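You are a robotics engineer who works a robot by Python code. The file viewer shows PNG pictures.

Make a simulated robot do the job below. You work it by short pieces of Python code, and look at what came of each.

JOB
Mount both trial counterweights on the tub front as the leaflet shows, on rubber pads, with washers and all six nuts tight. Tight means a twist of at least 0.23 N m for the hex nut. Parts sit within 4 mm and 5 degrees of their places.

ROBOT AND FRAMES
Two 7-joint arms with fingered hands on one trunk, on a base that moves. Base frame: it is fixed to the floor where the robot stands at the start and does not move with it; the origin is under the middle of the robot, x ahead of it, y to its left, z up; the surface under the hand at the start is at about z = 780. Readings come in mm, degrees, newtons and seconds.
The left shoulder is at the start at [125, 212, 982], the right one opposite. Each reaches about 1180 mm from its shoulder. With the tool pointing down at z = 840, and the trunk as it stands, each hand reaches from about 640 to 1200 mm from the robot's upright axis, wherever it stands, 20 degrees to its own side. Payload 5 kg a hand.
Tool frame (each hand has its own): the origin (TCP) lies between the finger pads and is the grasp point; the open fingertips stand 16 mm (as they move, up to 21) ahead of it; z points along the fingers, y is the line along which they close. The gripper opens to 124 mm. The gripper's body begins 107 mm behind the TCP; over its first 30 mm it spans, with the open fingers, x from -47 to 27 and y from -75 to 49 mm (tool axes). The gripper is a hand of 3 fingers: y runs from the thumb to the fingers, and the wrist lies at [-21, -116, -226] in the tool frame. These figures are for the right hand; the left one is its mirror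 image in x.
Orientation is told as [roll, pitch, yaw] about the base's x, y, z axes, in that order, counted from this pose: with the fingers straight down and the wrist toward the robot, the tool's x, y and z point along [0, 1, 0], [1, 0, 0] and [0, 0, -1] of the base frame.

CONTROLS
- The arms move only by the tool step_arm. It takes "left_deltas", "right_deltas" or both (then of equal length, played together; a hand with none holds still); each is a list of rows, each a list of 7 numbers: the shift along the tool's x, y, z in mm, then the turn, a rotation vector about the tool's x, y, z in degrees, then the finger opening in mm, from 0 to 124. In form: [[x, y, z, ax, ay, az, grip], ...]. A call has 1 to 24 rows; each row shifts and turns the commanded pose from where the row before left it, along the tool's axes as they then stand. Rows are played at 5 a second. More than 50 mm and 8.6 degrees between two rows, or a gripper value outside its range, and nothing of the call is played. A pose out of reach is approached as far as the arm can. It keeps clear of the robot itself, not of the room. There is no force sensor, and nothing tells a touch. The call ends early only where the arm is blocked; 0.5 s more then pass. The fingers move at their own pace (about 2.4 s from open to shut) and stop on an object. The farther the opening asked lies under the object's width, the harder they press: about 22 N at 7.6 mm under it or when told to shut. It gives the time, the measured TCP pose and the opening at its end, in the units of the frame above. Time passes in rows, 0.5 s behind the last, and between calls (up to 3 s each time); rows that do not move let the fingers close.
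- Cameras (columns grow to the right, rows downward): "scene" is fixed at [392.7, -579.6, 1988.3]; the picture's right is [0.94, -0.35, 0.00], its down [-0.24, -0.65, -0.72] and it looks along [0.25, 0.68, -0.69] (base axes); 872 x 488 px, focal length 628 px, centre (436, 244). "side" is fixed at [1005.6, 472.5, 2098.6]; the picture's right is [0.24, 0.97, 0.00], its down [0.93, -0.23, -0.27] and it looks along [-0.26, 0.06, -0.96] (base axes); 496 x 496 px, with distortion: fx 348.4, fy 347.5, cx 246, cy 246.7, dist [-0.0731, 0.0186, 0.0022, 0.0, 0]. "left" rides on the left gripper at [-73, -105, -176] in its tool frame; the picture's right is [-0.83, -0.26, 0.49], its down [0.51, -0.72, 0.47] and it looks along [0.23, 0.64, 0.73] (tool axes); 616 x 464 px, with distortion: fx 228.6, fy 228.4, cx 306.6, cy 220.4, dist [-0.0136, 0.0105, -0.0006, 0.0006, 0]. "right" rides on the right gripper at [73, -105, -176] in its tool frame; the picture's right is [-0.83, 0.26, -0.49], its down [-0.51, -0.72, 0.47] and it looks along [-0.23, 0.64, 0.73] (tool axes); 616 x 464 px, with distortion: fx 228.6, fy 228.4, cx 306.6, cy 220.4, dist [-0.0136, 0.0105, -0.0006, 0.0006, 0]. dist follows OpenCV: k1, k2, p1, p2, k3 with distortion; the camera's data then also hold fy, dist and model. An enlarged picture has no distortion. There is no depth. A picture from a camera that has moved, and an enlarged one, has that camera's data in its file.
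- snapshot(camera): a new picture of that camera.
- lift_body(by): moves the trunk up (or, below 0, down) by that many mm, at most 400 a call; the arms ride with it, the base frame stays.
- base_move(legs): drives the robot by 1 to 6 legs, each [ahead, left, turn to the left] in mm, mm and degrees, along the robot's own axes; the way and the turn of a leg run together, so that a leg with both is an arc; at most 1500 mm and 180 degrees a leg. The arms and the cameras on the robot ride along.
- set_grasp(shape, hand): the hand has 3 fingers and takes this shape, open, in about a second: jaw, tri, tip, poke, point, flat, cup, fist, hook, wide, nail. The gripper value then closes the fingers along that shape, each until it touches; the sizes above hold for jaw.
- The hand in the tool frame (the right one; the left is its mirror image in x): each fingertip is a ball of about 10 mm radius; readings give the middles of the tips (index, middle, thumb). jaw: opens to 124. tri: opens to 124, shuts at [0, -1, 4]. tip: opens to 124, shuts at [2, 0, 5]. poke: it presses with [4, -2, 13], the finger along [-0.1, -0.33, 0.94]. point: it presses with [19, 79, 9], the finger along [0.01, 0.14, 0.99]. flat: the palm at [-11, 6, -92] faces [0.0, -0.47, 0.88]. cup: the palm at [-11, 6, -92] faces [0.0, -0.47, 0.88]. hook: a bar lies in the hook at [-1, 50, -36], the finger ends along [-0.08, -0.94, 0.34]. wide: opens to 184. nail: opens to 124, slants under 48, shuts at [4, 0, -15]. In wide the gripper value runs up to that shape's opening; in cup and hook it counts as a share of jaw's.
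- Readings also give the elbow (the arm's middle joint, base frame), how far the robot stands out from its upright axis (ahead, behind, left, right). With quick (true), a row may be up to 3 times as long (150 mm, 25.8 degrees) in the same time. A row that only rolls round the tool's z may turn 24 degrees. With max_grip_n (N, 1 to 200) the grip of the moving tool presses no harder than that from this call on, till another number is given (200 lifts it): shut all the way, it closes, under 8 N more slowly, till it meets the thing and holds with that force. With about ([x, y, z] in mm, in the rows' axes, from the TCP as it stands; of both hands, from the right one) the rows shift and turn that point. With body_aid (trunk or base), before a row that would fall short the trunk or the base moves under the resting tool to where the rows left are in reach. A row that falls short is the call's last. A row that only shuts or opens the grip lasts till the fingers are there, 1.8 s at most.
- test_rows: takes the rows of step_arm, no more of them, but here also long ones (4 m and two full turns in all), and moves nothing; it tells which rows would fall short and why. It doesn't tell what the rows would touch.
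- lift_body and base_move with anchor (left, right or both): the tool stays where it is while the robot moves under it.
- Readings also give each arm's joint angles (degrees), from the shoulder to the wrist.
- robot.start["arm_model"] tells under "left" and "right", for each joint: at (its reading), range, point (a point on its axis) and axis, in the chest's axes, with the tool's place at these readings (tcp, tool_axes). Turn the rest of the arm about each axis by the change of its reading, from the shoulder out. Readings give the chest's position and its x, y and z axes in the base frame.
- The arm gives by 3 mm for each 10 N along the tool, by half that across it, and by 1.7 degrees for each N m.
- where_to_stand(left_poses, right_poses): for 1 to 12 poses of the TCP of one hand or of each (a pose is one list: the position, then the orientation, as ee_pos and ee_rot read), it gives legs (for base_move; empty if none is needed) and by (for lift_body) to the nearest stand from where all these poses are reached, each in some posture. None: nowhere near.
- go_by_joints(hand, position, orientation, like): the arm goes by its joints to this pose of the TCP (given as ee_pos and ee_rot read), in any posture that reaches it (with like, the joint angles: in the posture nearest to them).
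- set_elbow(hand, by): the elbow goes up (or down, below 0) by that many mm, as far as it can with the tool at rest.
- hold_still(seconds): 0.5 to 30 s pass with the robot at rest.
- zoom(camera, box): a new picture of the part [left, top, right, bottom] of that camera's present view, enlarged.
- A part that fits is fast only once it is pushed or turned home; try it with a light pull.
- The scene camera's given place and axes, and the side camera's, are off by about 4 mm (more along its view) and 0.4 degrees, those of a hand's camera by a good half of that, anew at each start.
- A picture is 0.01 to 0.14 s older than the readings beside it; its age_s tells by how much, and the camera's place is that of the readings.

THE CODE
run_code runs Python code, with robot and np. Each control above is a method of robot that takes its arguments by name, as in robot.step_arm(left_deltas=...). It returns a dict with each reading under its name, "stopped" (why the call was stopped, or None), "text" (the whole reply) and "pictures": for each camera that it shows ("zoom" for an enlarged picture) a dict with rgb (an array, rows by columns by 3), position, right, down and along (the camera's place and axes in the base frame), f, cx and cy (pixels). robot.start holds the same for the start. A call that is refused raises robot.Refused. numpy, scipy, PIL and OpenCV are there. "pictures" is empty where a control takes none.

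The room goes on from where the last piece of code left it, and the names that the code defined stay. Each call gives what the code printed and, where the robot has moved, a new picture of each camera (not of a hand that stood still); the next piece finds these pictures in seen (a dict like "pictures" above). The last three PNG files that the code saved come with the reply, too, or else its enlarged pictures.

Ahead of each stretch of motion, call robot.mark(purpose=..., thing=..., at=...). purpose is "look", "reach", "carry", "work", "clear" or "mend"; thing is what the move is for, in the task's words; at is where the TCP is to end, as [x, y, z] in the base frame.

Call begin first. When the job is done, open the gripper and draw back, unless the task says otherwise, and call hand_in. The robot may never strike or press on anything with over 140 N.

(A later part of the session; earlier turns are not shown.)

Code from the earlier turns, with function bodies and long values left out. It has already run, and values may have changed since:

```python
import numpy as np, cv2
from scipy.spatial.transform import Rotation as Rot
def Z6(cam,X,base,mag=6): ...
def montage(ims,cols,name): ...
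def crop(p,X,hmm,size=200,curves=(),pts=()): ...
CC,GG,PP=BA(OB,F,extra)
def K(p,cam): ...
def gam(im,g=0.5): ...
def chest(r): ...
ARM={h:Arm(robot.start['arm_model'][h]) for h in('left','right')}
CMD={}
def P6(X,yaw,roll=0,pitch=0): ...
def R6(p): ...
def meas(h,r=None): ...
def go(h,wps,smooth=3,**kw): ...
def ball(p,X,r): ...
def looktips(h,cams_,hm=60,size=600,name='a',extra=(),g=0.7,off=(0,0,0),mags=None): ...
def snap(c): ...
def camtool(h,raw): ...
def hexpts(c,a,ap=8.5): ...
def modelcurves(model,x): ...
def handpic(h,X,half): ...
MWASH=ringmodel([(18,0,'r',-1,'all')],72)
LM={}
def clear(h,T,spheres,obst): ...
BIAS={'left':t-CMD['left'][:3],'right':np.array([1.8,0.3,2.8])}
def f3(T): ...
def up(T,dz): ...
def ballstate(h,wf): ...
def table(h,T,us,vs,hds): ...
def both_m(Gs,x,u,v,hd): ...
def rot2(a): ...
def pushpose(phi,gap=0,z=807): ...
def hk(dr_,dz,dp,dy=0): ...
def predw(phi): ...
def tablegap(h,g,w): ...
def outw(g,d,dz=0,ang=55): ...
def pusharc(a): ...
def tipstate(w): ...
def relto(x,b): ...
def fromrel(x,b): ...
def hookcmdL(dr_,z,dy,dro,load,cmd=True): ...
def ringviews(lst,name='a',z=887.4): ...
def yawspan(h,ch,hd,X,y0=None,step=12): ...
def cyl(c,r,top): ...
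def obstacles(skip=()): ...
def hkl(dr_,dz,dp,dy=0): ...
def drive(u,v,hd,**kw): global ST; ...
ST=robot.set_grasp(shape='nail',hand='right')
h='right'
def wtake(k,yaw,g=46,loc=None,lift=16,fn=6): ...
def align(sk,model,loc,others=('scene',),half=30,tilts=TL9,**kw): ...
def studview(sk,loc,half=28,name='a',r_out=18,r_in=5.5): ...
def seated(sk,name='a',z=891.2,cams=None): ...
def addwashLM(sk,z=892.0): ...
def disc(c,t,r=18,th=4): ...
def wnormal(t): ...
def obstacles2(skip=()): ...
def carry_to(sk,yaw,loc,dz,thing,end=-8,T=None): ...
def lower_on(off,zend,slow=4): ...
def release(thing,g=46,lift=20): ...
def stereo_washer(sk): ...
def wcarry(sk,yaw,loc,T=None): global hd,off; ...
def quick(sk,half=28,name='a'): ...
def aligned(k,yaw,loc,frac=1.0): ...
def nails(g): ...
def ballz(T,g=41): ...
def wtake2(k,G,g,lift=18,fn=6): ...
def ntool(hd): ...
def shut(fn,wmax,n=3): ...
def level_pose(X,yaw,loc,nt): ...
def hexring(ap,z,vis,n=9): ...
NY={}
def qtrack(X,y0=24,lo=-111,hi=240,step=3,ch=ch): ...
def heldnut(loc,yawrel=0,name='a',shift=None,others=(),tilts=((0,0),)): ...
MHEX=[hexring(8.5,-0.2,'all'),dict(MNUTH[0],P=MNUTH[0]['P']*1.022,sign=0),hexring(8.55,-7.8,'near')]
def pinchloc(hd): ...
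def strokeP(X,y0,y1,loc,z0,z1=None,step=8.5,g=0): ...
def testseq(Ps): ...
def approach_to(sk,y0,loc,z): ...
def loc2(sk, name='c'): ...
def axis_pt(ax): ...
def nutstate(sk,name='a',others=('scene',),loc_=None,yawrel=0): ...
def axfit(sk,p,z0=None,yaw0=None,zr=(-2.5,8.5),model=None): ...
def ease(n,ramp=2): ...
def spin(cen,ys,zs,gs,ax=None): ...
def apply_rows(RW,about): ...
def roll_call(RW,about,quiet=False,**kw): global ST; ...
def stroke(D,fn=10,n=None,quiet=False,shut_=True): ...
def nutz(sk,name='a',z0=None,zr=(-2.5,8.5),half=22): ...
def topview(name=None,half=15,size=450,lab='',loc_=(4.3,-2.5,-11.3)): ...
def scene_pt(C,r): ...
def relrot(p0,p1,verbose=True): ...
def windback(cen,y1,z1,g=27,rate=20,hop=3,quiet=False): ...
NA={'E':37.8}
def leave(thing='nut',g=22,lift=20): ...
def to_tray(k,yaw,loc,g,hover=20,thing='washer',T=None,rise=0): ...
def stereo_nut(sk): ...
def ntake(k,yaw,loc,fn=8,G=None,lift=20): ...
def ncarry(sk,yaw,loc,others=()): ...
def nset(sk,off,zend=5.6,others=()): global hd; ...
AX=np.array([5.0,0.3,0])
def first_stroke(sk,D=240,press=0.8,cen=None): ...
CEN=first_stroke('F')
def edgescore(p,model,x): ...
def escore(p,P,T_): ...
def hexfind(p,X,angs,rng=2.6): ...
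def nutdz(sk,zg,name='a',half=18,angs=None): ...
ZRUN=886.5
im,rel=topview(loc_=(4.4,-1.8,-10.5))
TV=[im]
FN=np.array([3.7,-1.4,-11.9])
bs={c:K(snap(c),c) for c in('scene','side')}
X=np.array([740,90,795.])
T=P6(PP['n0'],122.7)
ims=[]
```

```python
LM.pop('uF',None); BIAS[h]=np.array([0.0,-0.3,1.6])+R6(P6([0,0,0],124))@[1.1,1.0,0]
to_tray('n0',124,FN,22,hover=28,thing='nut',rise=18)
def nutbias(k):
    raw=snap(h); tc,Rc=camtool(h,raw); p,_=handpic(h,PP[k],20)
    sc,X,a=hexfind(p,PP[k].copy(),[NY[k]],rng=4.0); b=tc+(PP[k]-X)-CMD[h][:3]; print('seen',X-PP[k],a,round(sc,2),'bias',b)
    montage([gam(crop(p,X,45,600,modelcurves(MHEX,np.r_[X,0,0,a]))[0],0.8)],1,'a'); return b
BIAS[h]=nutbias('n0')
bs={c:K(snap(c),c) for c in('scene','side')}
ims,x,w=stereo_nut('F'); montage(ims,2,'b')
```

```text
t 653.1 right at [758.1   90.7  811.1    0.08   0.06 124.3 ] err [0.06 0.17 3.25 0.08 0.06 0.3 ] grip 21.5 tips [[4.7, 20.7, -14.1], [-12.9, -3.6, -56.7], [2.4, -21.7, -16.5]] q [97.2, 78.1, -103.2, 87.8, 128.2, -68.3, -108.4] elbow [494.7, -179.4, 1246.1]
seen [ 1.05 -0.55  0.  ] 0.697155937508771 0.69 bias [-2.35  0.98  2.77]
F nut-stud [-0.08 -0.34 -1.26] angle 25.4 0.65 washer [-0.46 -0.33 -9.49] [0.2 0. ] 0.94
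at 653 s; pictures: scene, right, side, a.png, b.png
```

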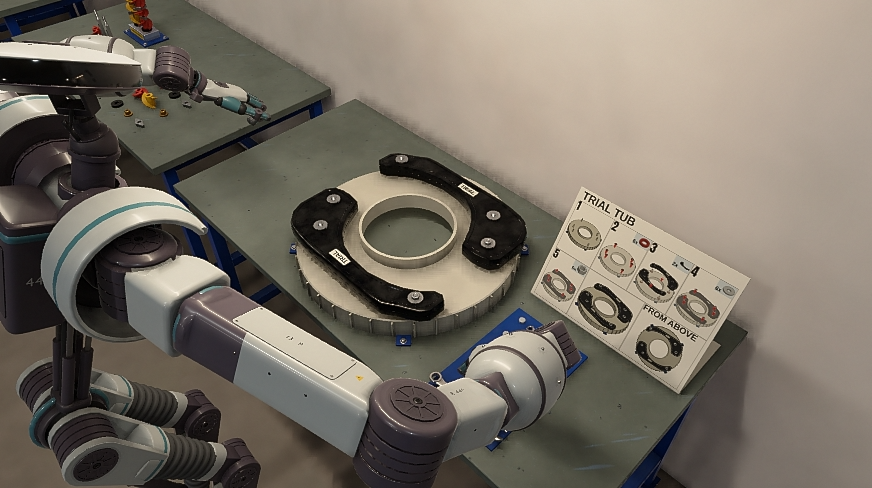

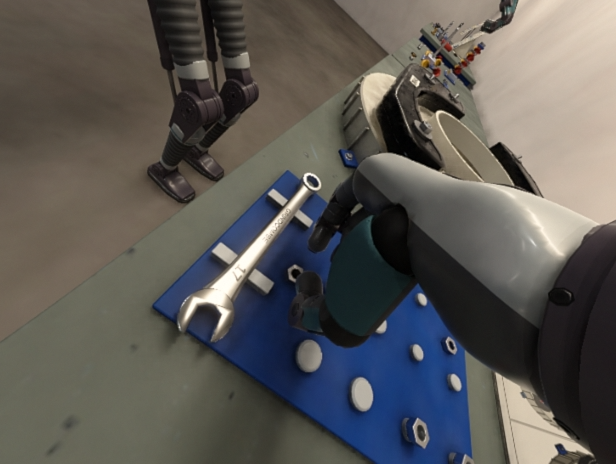

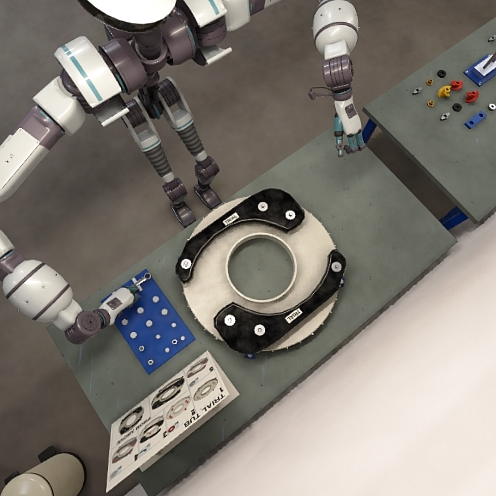

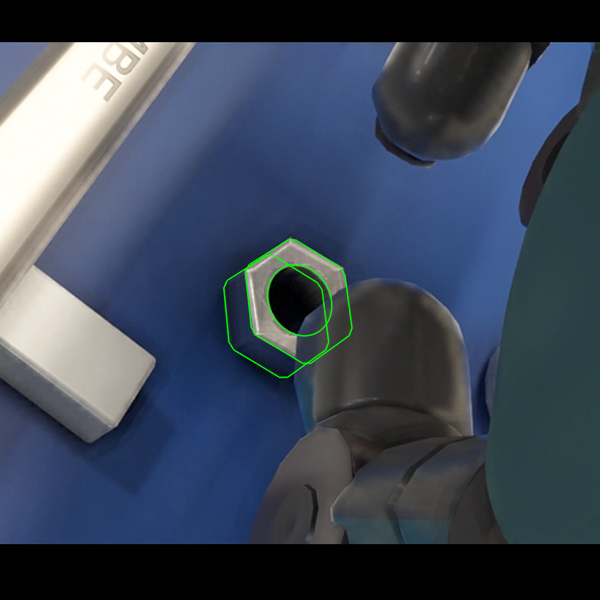

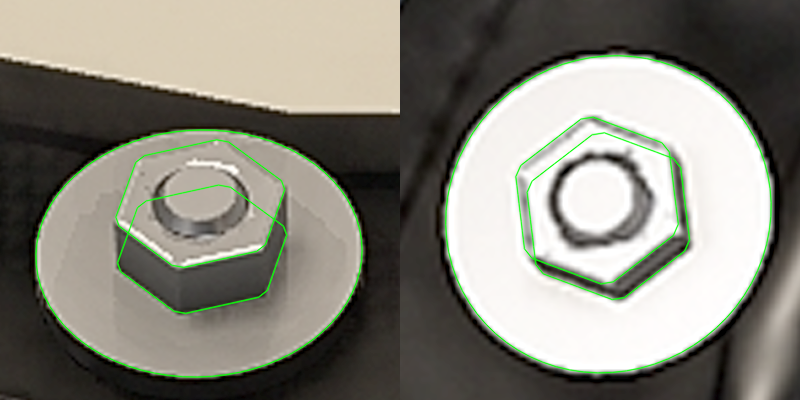

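```python
LM['uF']=(w[:3].copy(),MWASH,24)
BIAS[h][2]=2.3
hd,loc=ntake('n0',124,FN,fn=8,lift=24)
for y0,y1 in((225,-15),(215,-25),(205,-35),(225,-75)):
    print(y0,y1,testseq([approach_to('A',y0,loc,893),strokeP(PP['sA'],y0,y1,loc,888,step=17)[1:]])[:160])
```

```text
t 654.5 right at [759.9   89.2  781.2    0.08   0.06 124.2 ] err [ 0.98 -0.26  2.05  0.08  0.06  0.2 ] grip 21.5 tips [[4.7, 20.7, -14.1], [-12.9, -3.6, -56.7], [2.4, -21.7, -16.5]] q [97.9, 76.2, -107.2, 85.3, 130.2, -66.0, -111.3] elbow [510.4, -167.2, 1238.8]
width 11.4 [[5.6, 14.4, -15.3], [-13.3, -4.3, -63.8], [2.7, -17.0, -17.4]]
t 656.8 right at [760.5   89.5  803.9    0.08   0.06 124.2 ] err [1.58 0.04 0.75 0.08 0.06 0.2 ] grip 10.1 tips [[6.5, 15.0, -14.3], [-12.7, -3.2, -70.8], [3.0, -16.0, -17.2]] q [99.1, 77.7, -105.8, 87.1, 129.0, -67.7, -109.3] elbow [502.4, -177.1, 1244.7]
nut: tool [  5.87  -3.07 -11.33] tilt [-4.81 -4.96] yaw rel 0.6 fit 0.41 world [755.7   84.42 815.94]
pinch [ 4.18 -0.5  -7.18]
225 -15 every row is in reach
right fingertips at the last pose, as now bent (base frame): [[549.0, 656.0, 903.0], [527.0, 643.0, 960.0], [519.0, 661.0, 906.0]]
215 -25 every row is in reach
right fingertips at the last pose, as now bent (base frame): [[549.0, 654.0, 903.0], [524.0, 644.0, 960.0], [519.0, 664.0, 906.0]]
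205 -35 every row is in reach
right fingertips at the last pose, as now bent (base frame): [[548.0, 651.0, 903.0], [522.0, 646.0, 960.0], [520.0, 666.0, 906.0]]
225 -75 right hand would fall short: row 23, 24 (row 23: joint 6, 7 at its end (1 is at the shoulder); short by 2.0 mm and 9.0 degrees; another posture of the arm reach
at 657 s; pictures: scene, right, side, a.png
```

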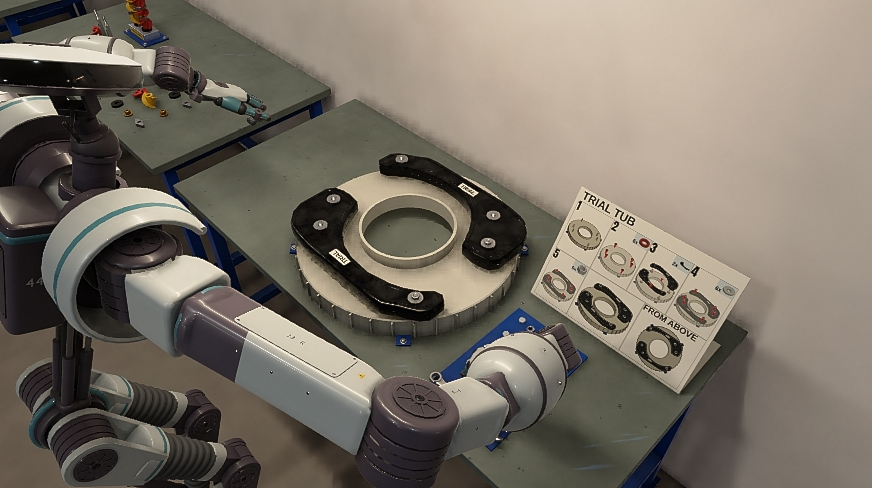

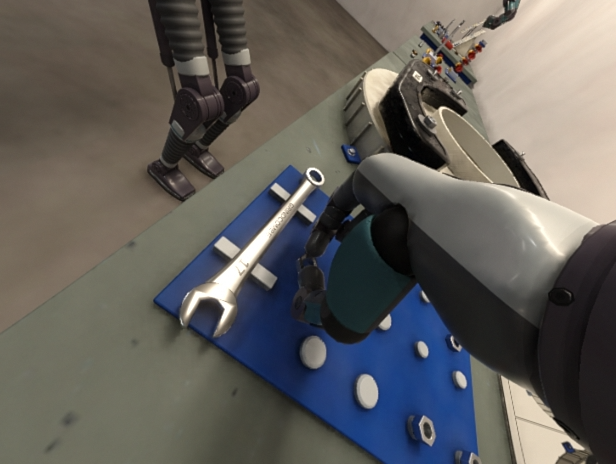

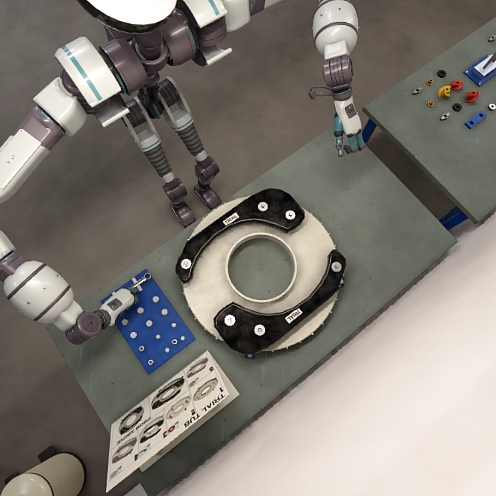

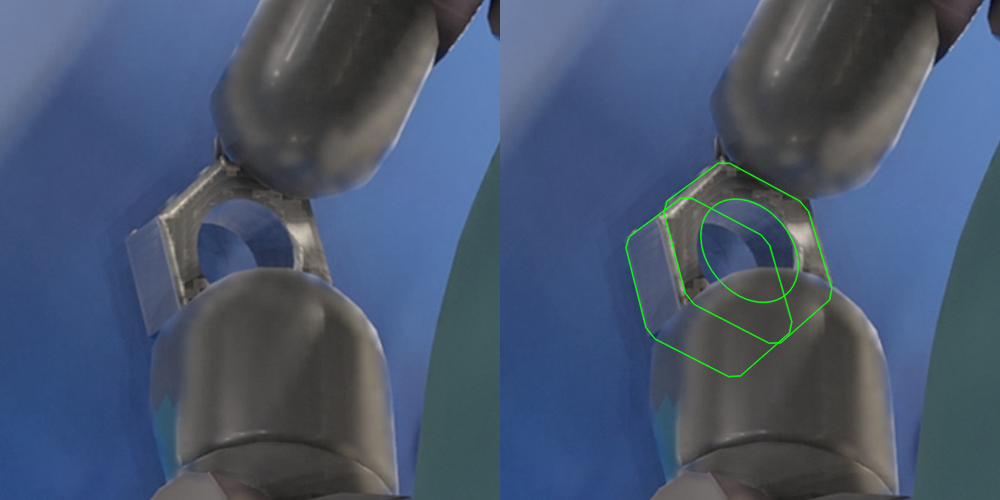

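```python
from scipy.optimize import minimize
def nutpose(guess,name='a',shift=None,yfix=None):
    raw=snap(h); tc,Rc=camtool(h,raw)
    if shift is not None: tc=tc+shift
    ft=np.array(ST[h+'_fingertips']); ym=(ft[0,1]+ft[2,1])/2 if yfix is None else yfix
    p,_=handpic(h,tc+Rc@np.array(guess),18)
    if shift is not None: p['position']=p['position']+shift
    C=Rc.T@(p['position']-tc); Fz=np.diag([-1,1,-1.])  # nut frame -> tool frame
    def pts(v):
        R=Rot.from_rotvec(np.radians([v[2],v[3],0])).as_matrix()@Fz@Rot.from_euler('z',v[4]+90,degrees=True).as_matrix(); c=np.array([v[0],ym,v[1]]); Ps=[];Ts=[];cv=[]
        for i,m_ in enumerate(MHEX):
            P=m_['P']@R.T+c; N=m_['N']@R.T; k_=((C-P)*N).sum(1)>0 if m_['vis']=='near' else np.ones(len(P),bool)
            Ps.append(P[k_]); Ts.append(np.cross(N[k_],R[:,2])); cv.append(P)
        # upright edges
        for a in range(6):
            e=np.array([np.cos(np.radians(30+60*a)),np.sin(np.radians(30+60*a)),0]); P=(9.75*e+np.c_[np.zeros(6),np.zeros(6),np.linspace(-1,-7,6)])@R.T+c
            if ((C-P[0])@(R@e))/np.linalg.norm(C-P[0])>-0.25: Ps.append(P); Ts.append(np.tile(R[:,2],(6,1)))
        P=np.vstack(Ps); T_=np.vstack(Ts); r=P-C; L=np.linalg.norm(r,axis=1); r/=L[:,None]; vis=np.ones(len(P),bool)
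        for b in (ft[2],ft[2]+[0,-8,-2],ft[0]):
            s=r@(b-C); dd=np.linalg.norm(C+r*s[:,None]-b,axis=1); vis&=~((dd<10.3)&(s-np.sqrt(np.maximum(106-dd**2,0))<L))
        return P[vis],T_[vis],cv,R,c
    def sc(v):
        P,T_,_,_,_=pts(v); return -escore(p,P@Rc.T+tc,T_@Rc.T).sum()/(len(P)+15)
    cand=sorted([(sc([x,z,0,0,a]),x,z,a) for x in np.arange(1.5,7,0.4) for z in guess[2]+np.arange(-4,4.1,0.5) for a in(-4,2,8)])[:6]; best=None
    for _,x,z,a in cand:
      for tl in((0,0),(0,8),(0,-8)):
        v0=np.array([x,z,*tl,a]); r_=minimize(sc,v0,method='Nelder-Mead',options=dict(initial_simplex=v0+np.vstack([np.zeros(5),np.diag([0.4,0.5,4,4,3])]),xatol=0.05,fatol=1e-3))
        if best is None or r_.fun<best.fun: best=r_
    P,T_,cv,R,c=pts(best.x); X=tc+Rc@c
    if name: montage([gam(crop(p,X,20,600)[0],0.7),gam(crop(p,X,20,600,[np.vstack([q,q[:1]])@Rc.T+tc for q in cv])[0],0.7)],2,name)
    print('nut in tool',c.round(2),'tilt about tool x,y',best.x[2:4].round(1),'rel',best.x[4].round(1),'score %.2f'%-best.fun)
    return dict(loc=c,n=R[:,2],X=X,tc=tc,Rc=Rc,rel=best.x[4])
np_=nutpose([4.5,-1,-8.5])
```

```text
nut in tool [ 4.37 -0.5  -6.47] tilt about tool x,y [-4.3 -4.2] rel 4.8 score 0.59
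at 657 s; pictures: a.png
```

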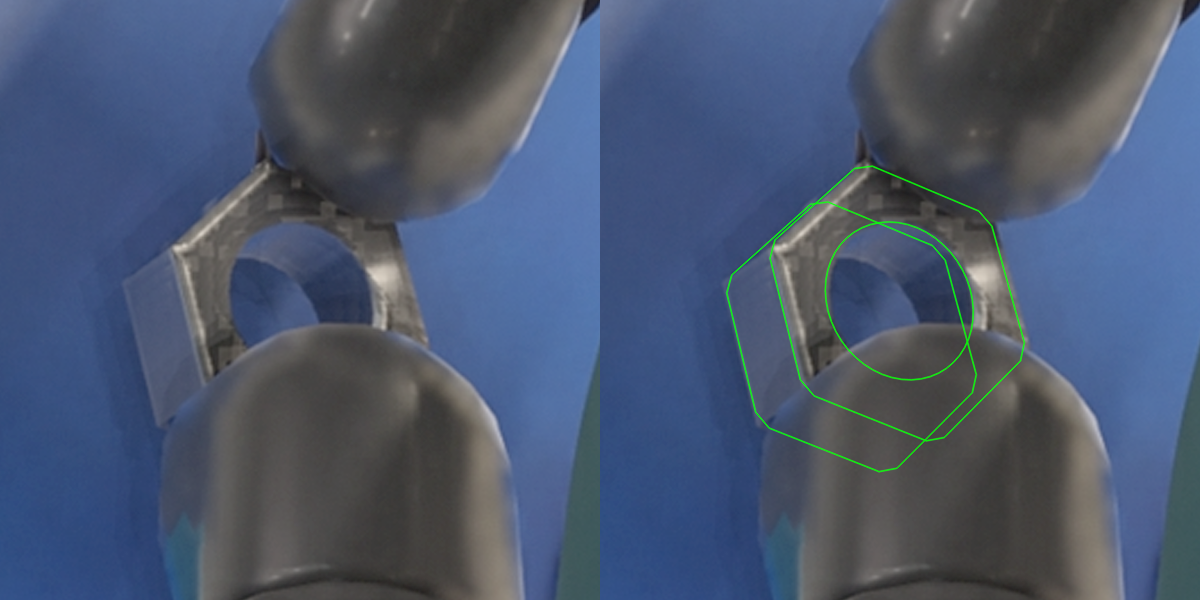

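```python
loc=np.array([4.9,-1.4,-7.9])
def ncarry(sk,yaw,loc,T=None):
    BIAS[h]=np.array([0.0,-0.4,1.4])+R6(P6([0,0,0],yaw))@[1.1,1.4,0]
    carry_to(sk,yaw,loc,13,'nut',T=T)
    d=loc2(sk)
    np_=nutpose(loc,shift=d,yfix=-1.4); n=np_['Rc']@np_['n']; off=np_['X']-PP['s'+sk]; print('top off',off,'bottom off',off-8*n,'normal',n)
    return np_,off,n,d
np_,off,n,d=ncarry('A',212,loc)
looktips(h,['scene','side'],hm=35,name='b',extra=[hexpts(np_['X'],meas(h)[5]+np_['rel'])])
```

```text
t 663.8 right at [531.2  664.3  906.1   -0.11   0.17 212.1 ] err [-0.48  0.07  1.77 -0.11  0.17  0.1 ] grip 9.8 tips [[6.5, 15.0, -14.3], [-12.7, -3.2, -70.8], [3.6, -17.2, -15.9]] q [107.4, 12.8, -101.9, 89.6, 119.1, -91.8, -114.7] elbow [662.0, 316.3, 1236.3]
localize right shift [ 0.22 -0.45 -0.29] +- [0.27 0.36 0.68] {'sB': 0.2, 'uB': 0.1} tool [530.16 663.33 904.88] -cmd [-1.52 -0.9   0.55]
washer resid [ 0.17  0.52 -0.  ] 0.56 shift [ 0.05 -0.96 -0.29]
nut in tool [ 5.23 -1.4  -7.38] tilt about tool x,y [-3.6 -4.4] rel 3.2 score 0.60
top off [-0.88  0.39 11.62] bottom off [-1.66  0.63  3.66] normal [ 0.1  -0.03  0.99]
at 664 s; pictures: scene, right, side, c.png, a.png, b.png
```

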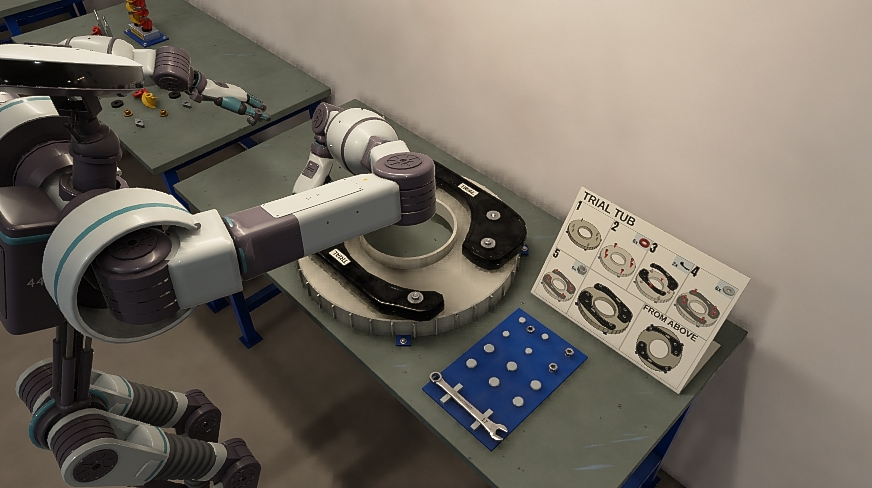

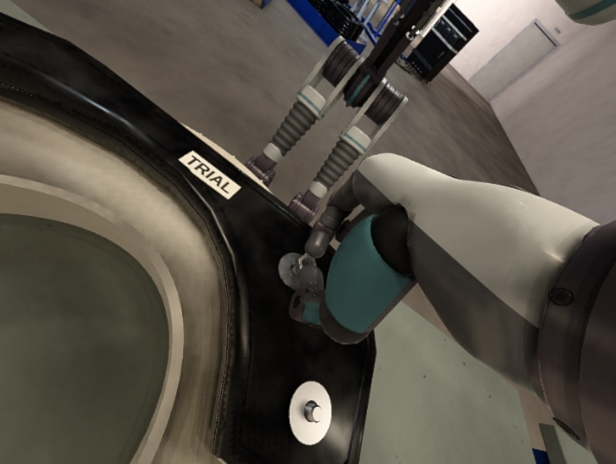

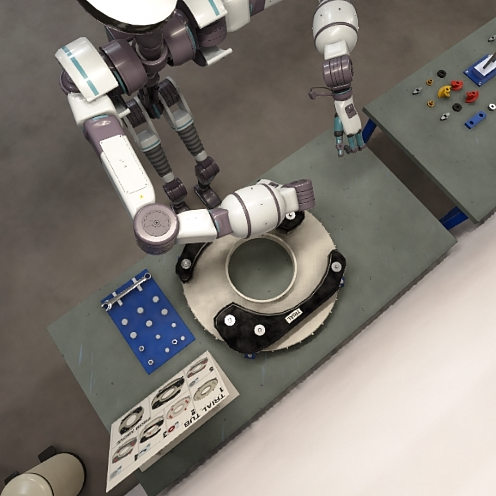

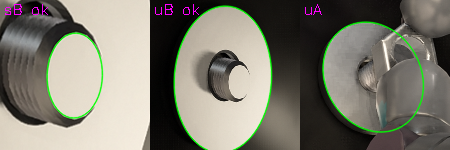

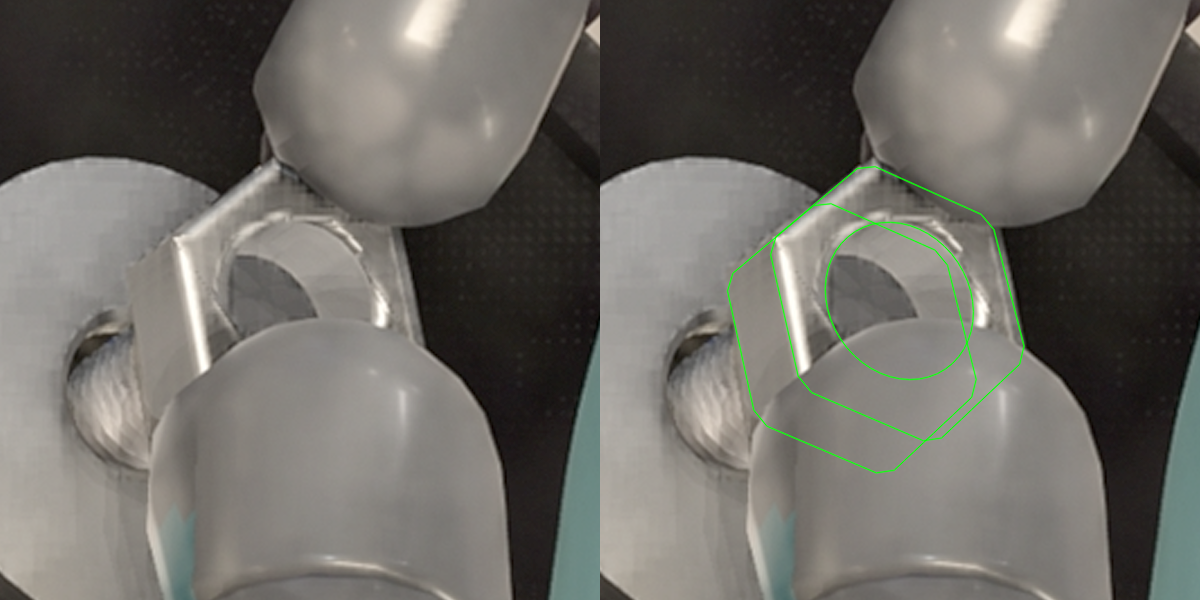

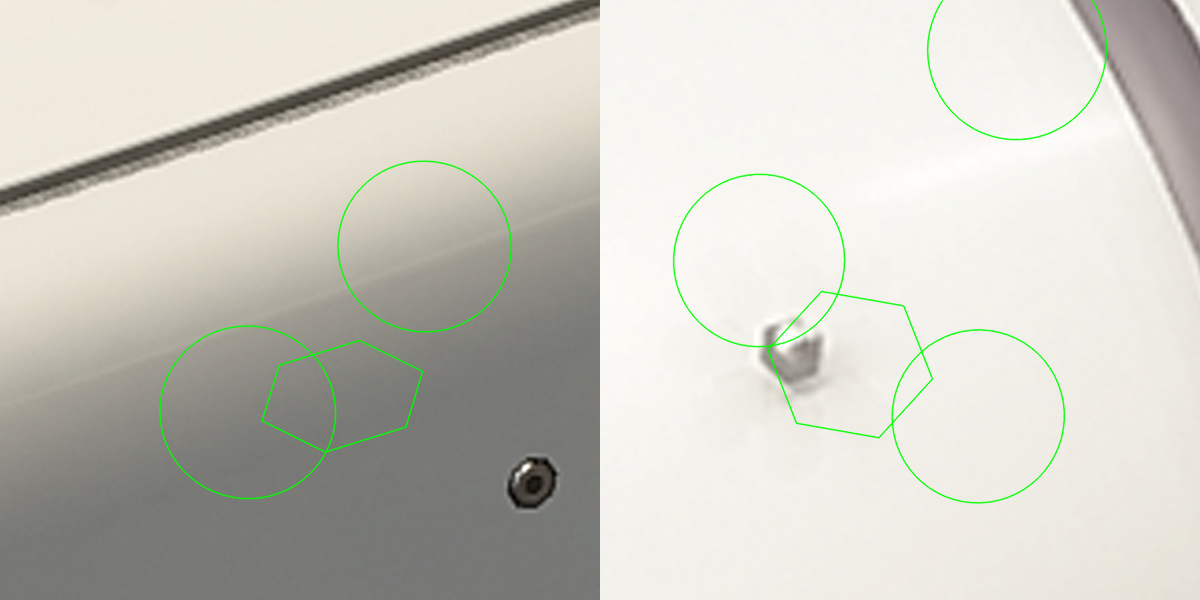

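```python
def nset(sk,off,zend,loc):
    T=CMD[h][:6].copy(); T[:2]-=off[:2]; A=up(T,-(off[2]-10)); B=up(T,-(off[2]-zend))
    go(h,[(A,0,4),(A,0,1),(B,0,2.5)],smooth=1)
    d=loc2(sk,name=None)
    np_=nutpose(loc,shift=d,yfix=loc[1]); n=np_['Rc']@np_['n']; o=np_['X']-PP['s'+sk]; print('top off',o,'bottom off',o-8*n,'normal',n,'bias',np_['tc']-CMD[h][:3]); return np_,o
np_,o=nset('A',np.array([-1.4,0.5,11.6]),4.8,np_['loc'])
```

```text
t 665.0 right at [531.7  663.5  899.2   -0.11   0.17 212.1 ] err [-1.38 -0.23  1.67 -0.11  0.17  0.1 ] grip 9.8 tips [[6.5, 15.0, -14.3], [-12.7, -3.2, -70.8], [3.6, -17.2, -15.9]] q [106.8, 12.7, -102.1, 89.2, 118.6, -91.7, -115.0] elbow [664.4, 317.1, 1229.0]
localize right shift [ 0.15  0.07 -0.02] +- [0.31 0.39 0.67] {'sB': 0.0} tool [530.98 663.49 898.28] -cmd [-2.1  -0.24  0.75]
washer resid [ 0.16  1.11 -0.  ] 0.57 shift [-0.01 -1.04 -0.02]
nut in tool [ 5.27 -1.4  -7.44] tilt about tool x,y [-5.1 -2.6] rel 2.3 score 0.66
top off [-0.02 -0.06  5.08] bottom off [-0.85 -0.16 -2.87] normal [0.1  0.01 0.99] bias [-2.26 -1.35  0.75]
at 665 s; pictures: scene, right, side, a.png
```

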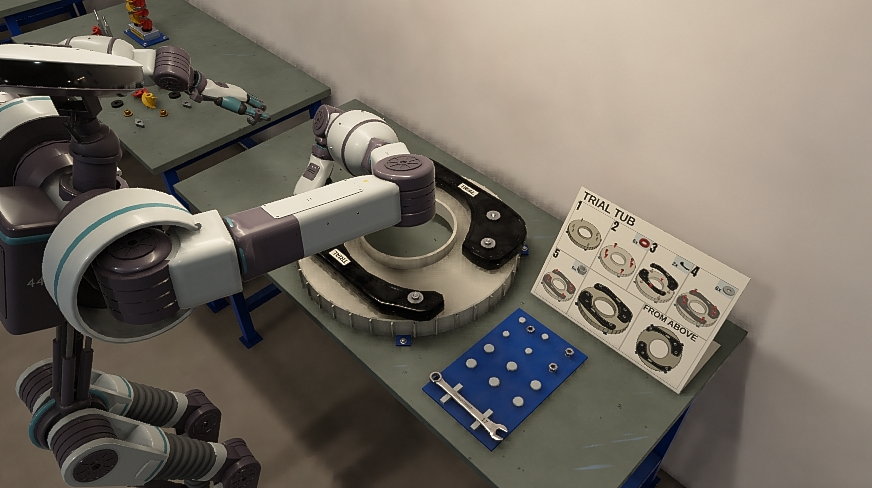

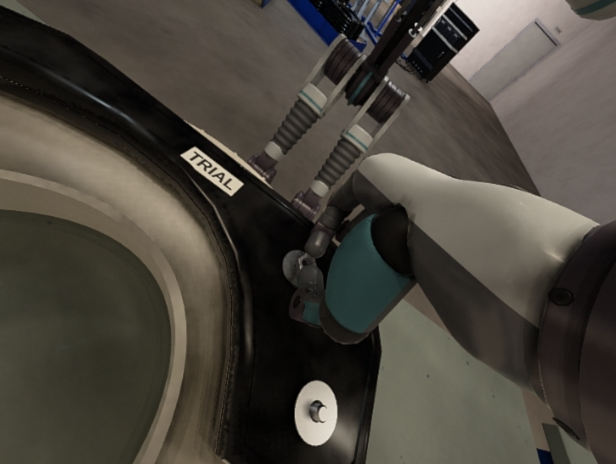

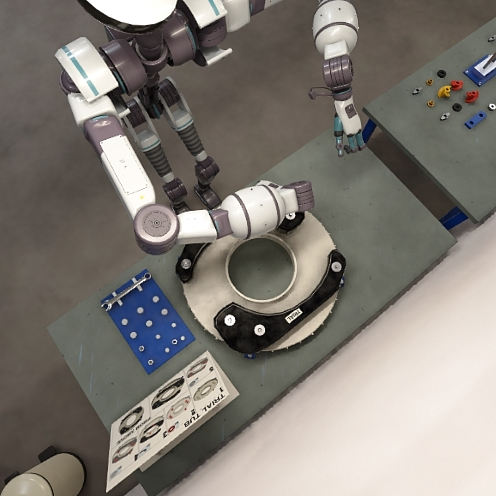

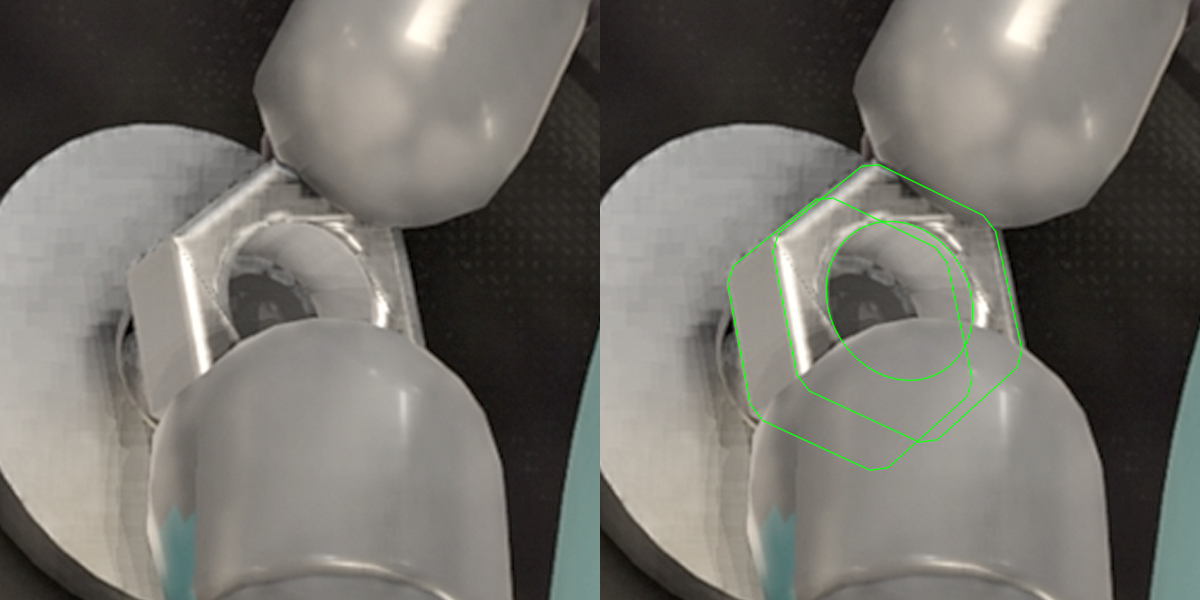

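```python
AX=np.array([5.9,0.3,0])
go(h,[(up(CMD[h][:6],-1.6),0,2)],smooth=1,quiet=True)
CEN=first_stroke('A',press=0.8)
np_=nutpose(np_['loc'],yfix=-1.4,name='b'); print(np_['X']-PP['sA'])
AX=np.array([5.2,0.3,0])
windback(CEN,215,887.6)
dz,a,ims=nutdz('A',3.5)
```

```text
axis now - nominal [ 1.19 -0.57]
t 672.5 right at [531.1  651.5  896.2    0.23   0.22 -28.  ] err [-0.62 -2.58  1.47  0.23  0.22 -0.  ] grip 10.2 tips [[6.5, 15.0, -14.3], [-12.7, -3.2, -70.8], [4.3, -15.8, -17.3]] q [106.9, 10.8, -105.8, 114.2, 62.6, -111.0, 155.6] elbow [661.8, 329.8, 1226.6]
nut in tool [ 5.54 -1.4  -7.39] tilt about tool x,y [ 6.2 -2. ] rel 2.4 score 0.69
[ 0.34 -0.97  3.05]
t 678.4 right at [530.3  665.2  889.1   -0.2    0.11 215.  ] err [-1.72  1.62  1.5  -0.2   0.11  0.  ] grip 27.7 tips [[3.3, 24.0, -13.9], [-12.9, -3.7, -56.8], [1.1, -23.7, -17.3]] q [118.1, 7.5, -118.3, 88.7, -49.5, 81.4, 55.3] elbow [654.9, 355.2, 1312.8]
nut dz 3.05 (0.72) angle 35.5 rel 0.5 (0.80) loc [  6.5  -2.4 -15.3]
at 678 s; pictures: scene, right, side, b.png, a.png
```

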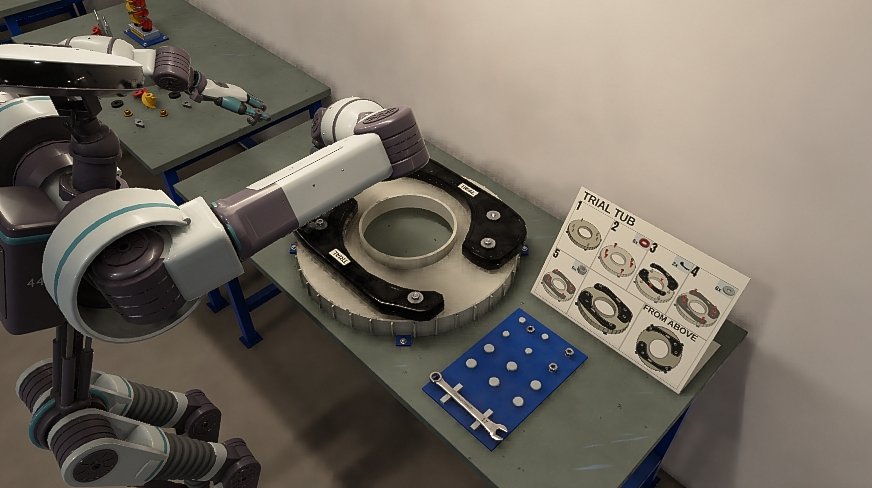

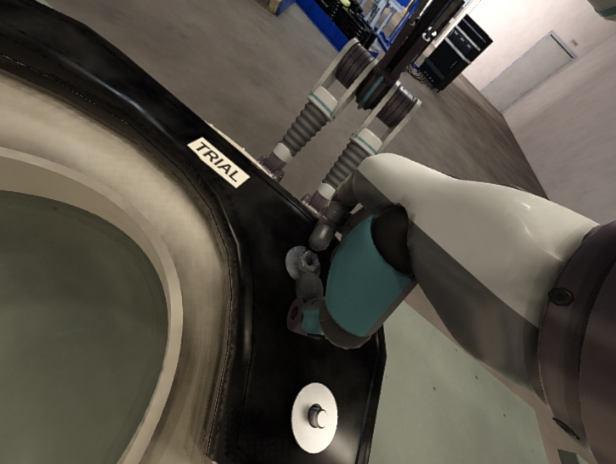

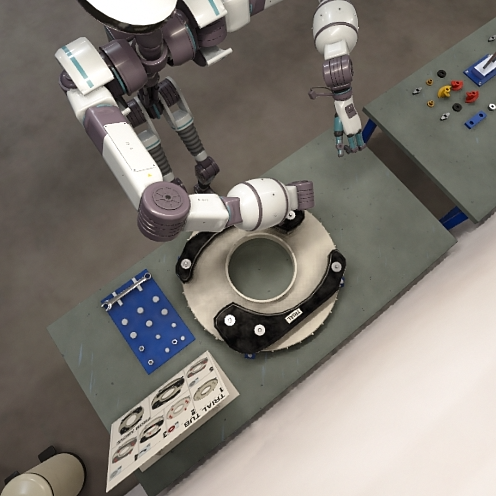

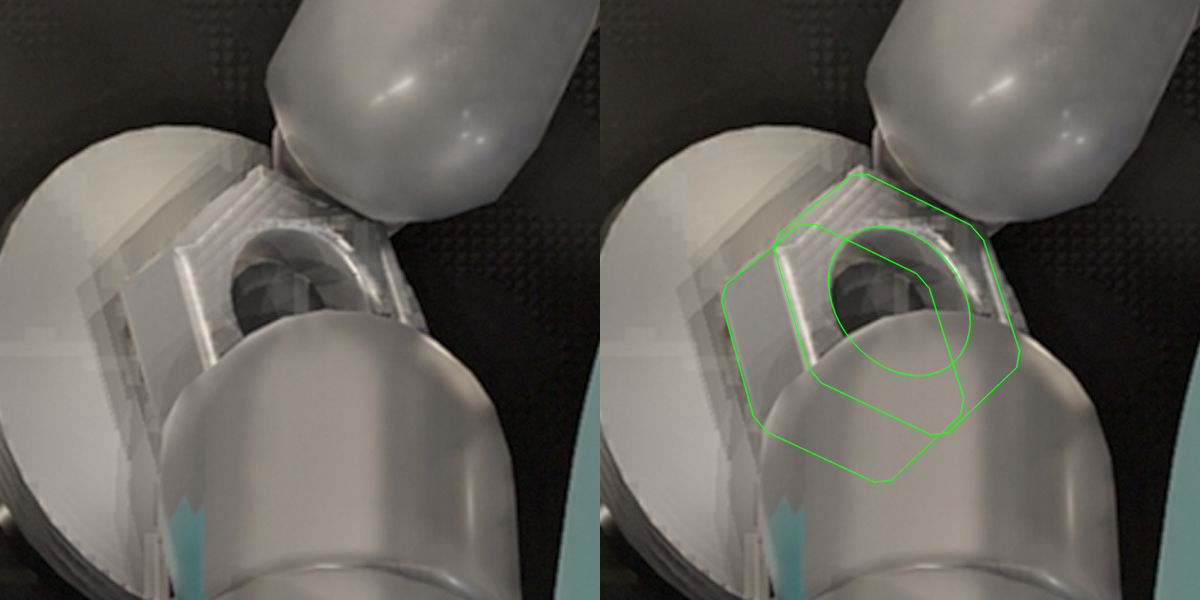

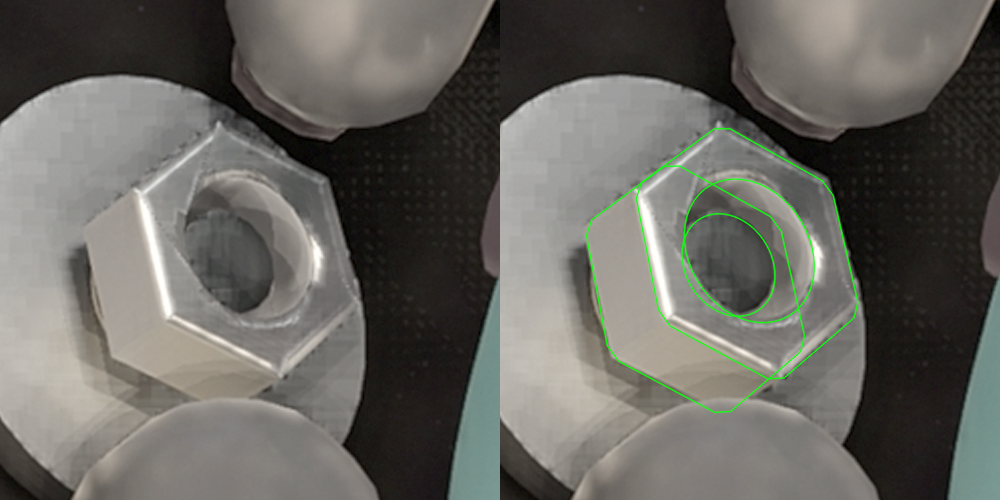

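```python
print(robot.test_rows(right_deltas=[[0,0,0,0,0,10,0]]*24,about=[float(v) for v in AX])['text'])
print(ST['text'])
ch=chest(ST); q=np.array(ST[h+'_joint angles']); P=strokeP(CEN,215,-25,AX,888,step=10)
for T in P[1:]:
    q,ep,er,pts=ARM[h].ik(T[:3],R6(T),q,ch,it=15)[:4]; print(round(T[5]),q.round(0),round(ep,1))
```

```text
every row is in reach
right fingertips at the last pose, as now bent (base frame): [[555.0, 648.0, 903.0], [522.0, 645.0, 946.0], [511.0, 667.0, 906.0]]
t: 678.4
left_ee_pos: [397.0, 974.9, 1011.3]
left_ee_rot: [-0.1, 0.1, 22.9]
left_grip_width: 39.6
left_shape: hook
left_fingertips: [[-11.8, 42.5, -20.0], [15.2, 46.2, -11.0], [-62.0, 59.7, -50.7]]
left_joint angles: [119.9, 94.7, -104.1, 132.1, 59.0, -57.2, 46.3]
left_elbow: [-154.6, 1030.3, 1275.6]
right_ee_pos: [530.3, 665.2, 889.1]
right_ee_rot: [0.1, -0.2, -145.0]
right_grip_width: 27.7
right_shape: nail
right_fingertips: [[3.3, 24.0, -13.9], [-12.9, -3.7, -56.8], [1.1, -23.7, -17.3]]
right_joint angles: [118.1, 7.5, -118.3, 88.7, -49.5, 81.4, 55.3]
right_elbow: [654.9, 355.2, 1312.8]
right joints allow a turn about the tool's z of: [110.0, -260.0]
trunk travel left (down, up): [-477.0, 87.0]
robot x, y, heading: [66.8, 370.3, 23.3]
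stands out: [740.0, 260.0, 773.0, 327.0]
chest position: [101.4, 385.3, 1293.6]
chest axes: [[0.8492, 0.3594, -0.387], [-0.3897, 0.9209, 0.0], [0.3564, 0.1508, 0.9221]]
205 [ 118.   10. -118.   89.  -47.   77.   62.] 0.0
195 [ 118.   12. -118.   90.  -46.   72.   68.] 0.0
185 [ 118.   14. -119.   92.  -44.   67.   75.] 0.0
175 [ 119.   17. -119.   94.  -43.   61.   82.] 0.0
165 [ 119.   19. -120.   97.  -43.   54.   89.] 0.0
155 [ 121.   20. -122.   99.  -43.   46.   97.] 0.0
145 [ 123.   22. -124.  102.  -44.   39.  105.] 0.0
135 [ 125.   22. -128.  106.  -45.   30.  114.] 0.0
125 [ 129.   21. -133.  109.  -45.   20.  124.] 0.0
115 [ 134.   18. -139.  112.  -45.    9.  134.] 0.0
105 [ 139.   12. -147.  115.  -41.   -2.  143.] 0.0
95 [ 137.   16. -142.  118.   28.  -11.   78.] 0.0
85 [ 134.   19. -139.  120.   30.  -22.   83.] 0.0
75 [ 132.   20. -136.  123.   31.  -32.   88.] 0.0
65 [ 129.   21. -133.  124.   32.  -42.   94.] 0.0
55 [ 127.   20. -130.  125.   34.  -51.  101.] 0.0
45 [ 126.   19. -128.  126.   36.  -60.  108.] 0.0
35 [ 124.   18. -126.  126.   39.  -68.  115.] 0.0
25 [ 123.   16. -124.  125.   43.  -75.  122.] 0.0
15 [ 121.   14. -122.  124.   47.  -82.  129.] 0.0
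5 [ 120.   12. -120.  122.   52.  -88.  136.] 0.0
-5 [ 118.   11. -118.  120.   57.  -93.  143.] 0.0
-15 [ 116.    9. -116.  117.   62.  -98.  150.] 0.0
-25 [ 114.    8. -114.  114.   67. -102.  157.] 0.0
at 678 s; pictures: scene, side
```

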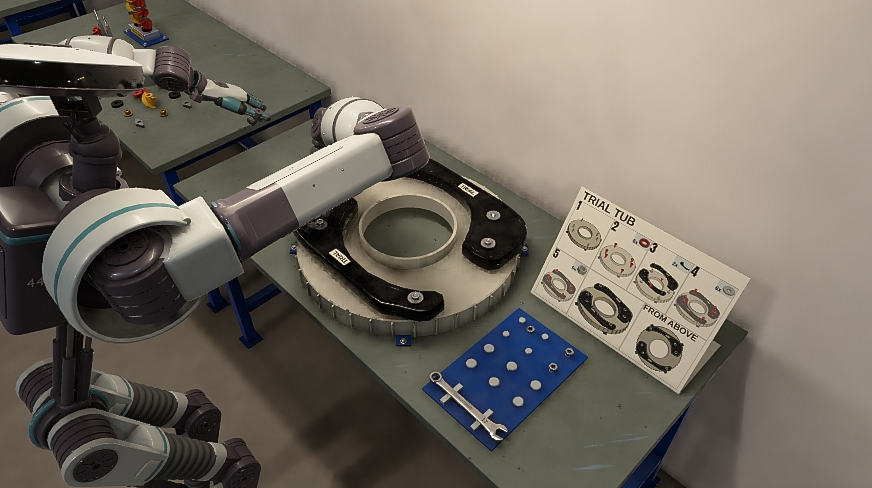

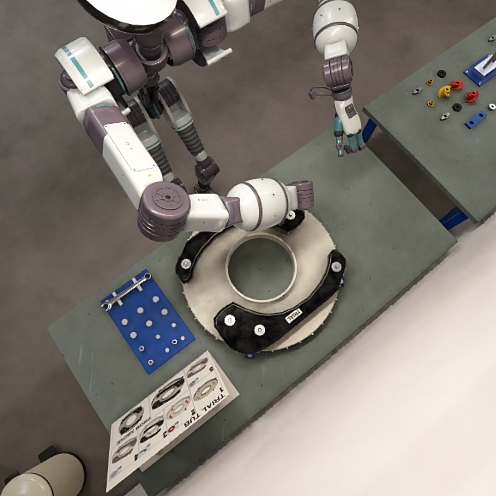

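```python
ZRUN=887.0; ims=[]
for i in range(2):
    stroke(240); windback(CEN,216,ZRUN)
    dz,a,im_=nutdz('A',dz-1,name=None); ims+=im_[1:]
montage(ims,2,'a')
```

```text
t 685.4 right at [533.1  653.7  892.4    0.05  -0.13 -24.7 ] err [ 0.81 -0.86  4.8   0.05 -0.13  0.3 ] grip 11.5 tips [[5.3, 15.5, -15.0], [-12.9, -3.1, -70.8], [3.6, -16.7, -18.4]] q [113.9, 8.5, -112.9, 114.7, 66.1, -103.0, 156.4] elbow [655.1, 350.6, 1282.7]
t 690.3 right at [530.   664.2  889.5   -0.28   0.04 216.1 ] err [-1.95  0.67  2.5  -0.28  0.04  0.1 ] grip 27.7 tips [[3.5, 23.9, -15.1], [-12.4, -4.8, -56.6], [3.3, -23.5, -17.3]] q [118.4, 6.9, -119.1, 88.4, -49.2, 81.5, 54.1] elbow [652.6, 358.0, 1321.1]
nut dz 2.45 (0.78) angle 44.6 rel 8.5 (0.68) loc [  6.1  -0.6 -13.3]
t 697.1 right at [531.9  653.5  893.2    0.31  -0.03 -23.9 ] err [-0.47 -1.02  6.2   0.31 -0.03  0.1 ] grip 11.2 tips [[5.3, 15.7, -14.2], [-13.1, -2.4, -71.4], [2.1, -14.7, -17.2]] q [113.4, 9.0, -112.1, 115.2, 65.1, -103.6, 155.7] elbow [659.5, 346.1, 1274.7]
t 702.4 right at [530.7 664.9 888.4   0.1   0.2 216.3] err [-1.25  1.37  1.4   0.1   0.2   0.3 ] grip 27.6 tips [[3.8, 24.5, -14.6], [-13.7, -4.0, -57.2], [3.8, -24.6, -16.7]] q [118.0, 7.2, -118.7, 88.5, -49.6, 81.6, 53.9] elbow [655.9, 356.6, 1315.3]
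nut dz 1.15 (0.72) angle 41.8 rel 5.5 (0.70) loc [  6.8  -1.7 -14.4]
at 702 s; pictures: scene, side, a.png
```

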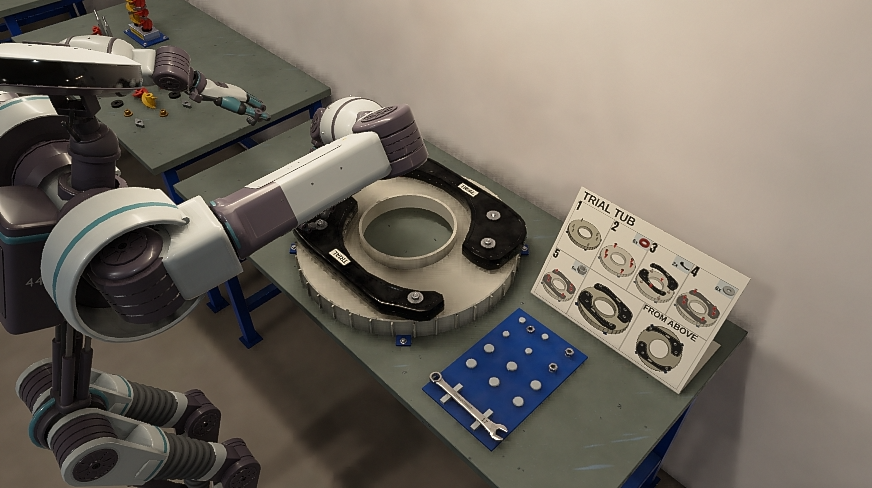

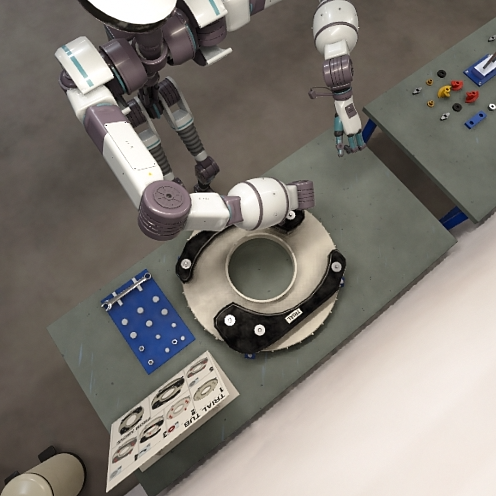

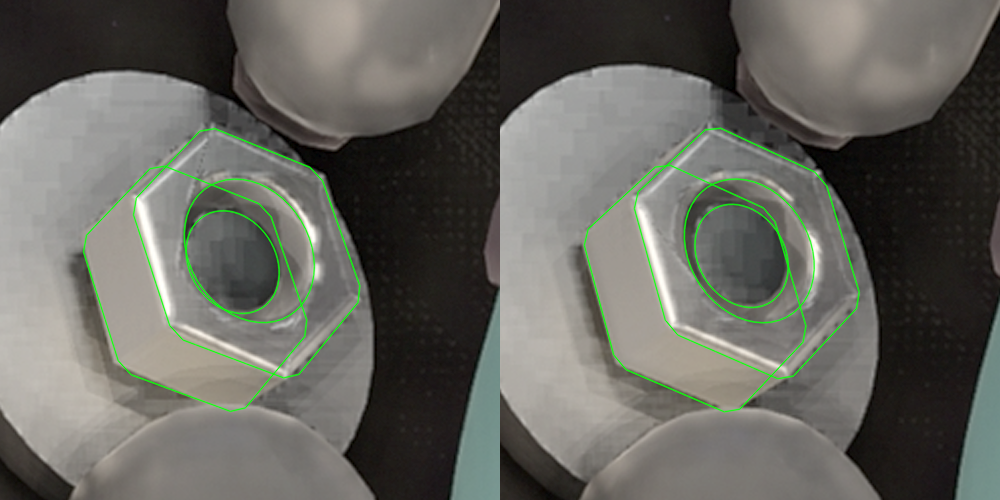

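```python
ZRUN=887.4; ims=[]; CEN=CEN+np.array([0.7,-0.4,0])
for i in range(2):
    stroke(240,quiet=True); windback(CEN,217,ZRUN)
    dz,a,im_=nutdz('A',dz-1,name=None); ims+=im_[1:]
montage(ims,2,'a')
```

```text
t 714.6 right at [532.   663.8  888.2   -0.08  -0.06 217.1 ] err [-0.57  0.72  0.8  -0.08 -0.06  0.1 ] grip 30.7 tips [[3.9, 23.5, -14.8], [-11.9, -3.4, -57.2], [3.0, -24.6, -17.0]] q [118.5, 7.1, -118.6, 88.7, -49.8, 82.1, 53.8] elbow [652.8, 355.4, 1316.8]
nut dz 0.55 (0.68) angle 1.1 rel 24.0 (0.71) loc [  5.1  -0.8 -11.6]
t 726.9 right at [531.6  663.6  889.4   -0.22  -0.04 217.1 ] err [-0.97  0.52  2.   -0.22 -0.04  0.1 ] grip 28.3 tips [[4.5, 24.2, -13.9], [-13.0, -4.6, -56.8], [3.0, -25.3, -16.6]] q [118.6, 7.0, -118.8, 88.7, -49.7, 82.1, 53.7] elbow [654.4, 355.8, 1317.2]
nut dz -0.55 (0.80) angle 57.6 rel 20.5 (0.63) loc [  4.5  -1.  -12.5]
at 727 s; pictures: scene, side, a.png
```

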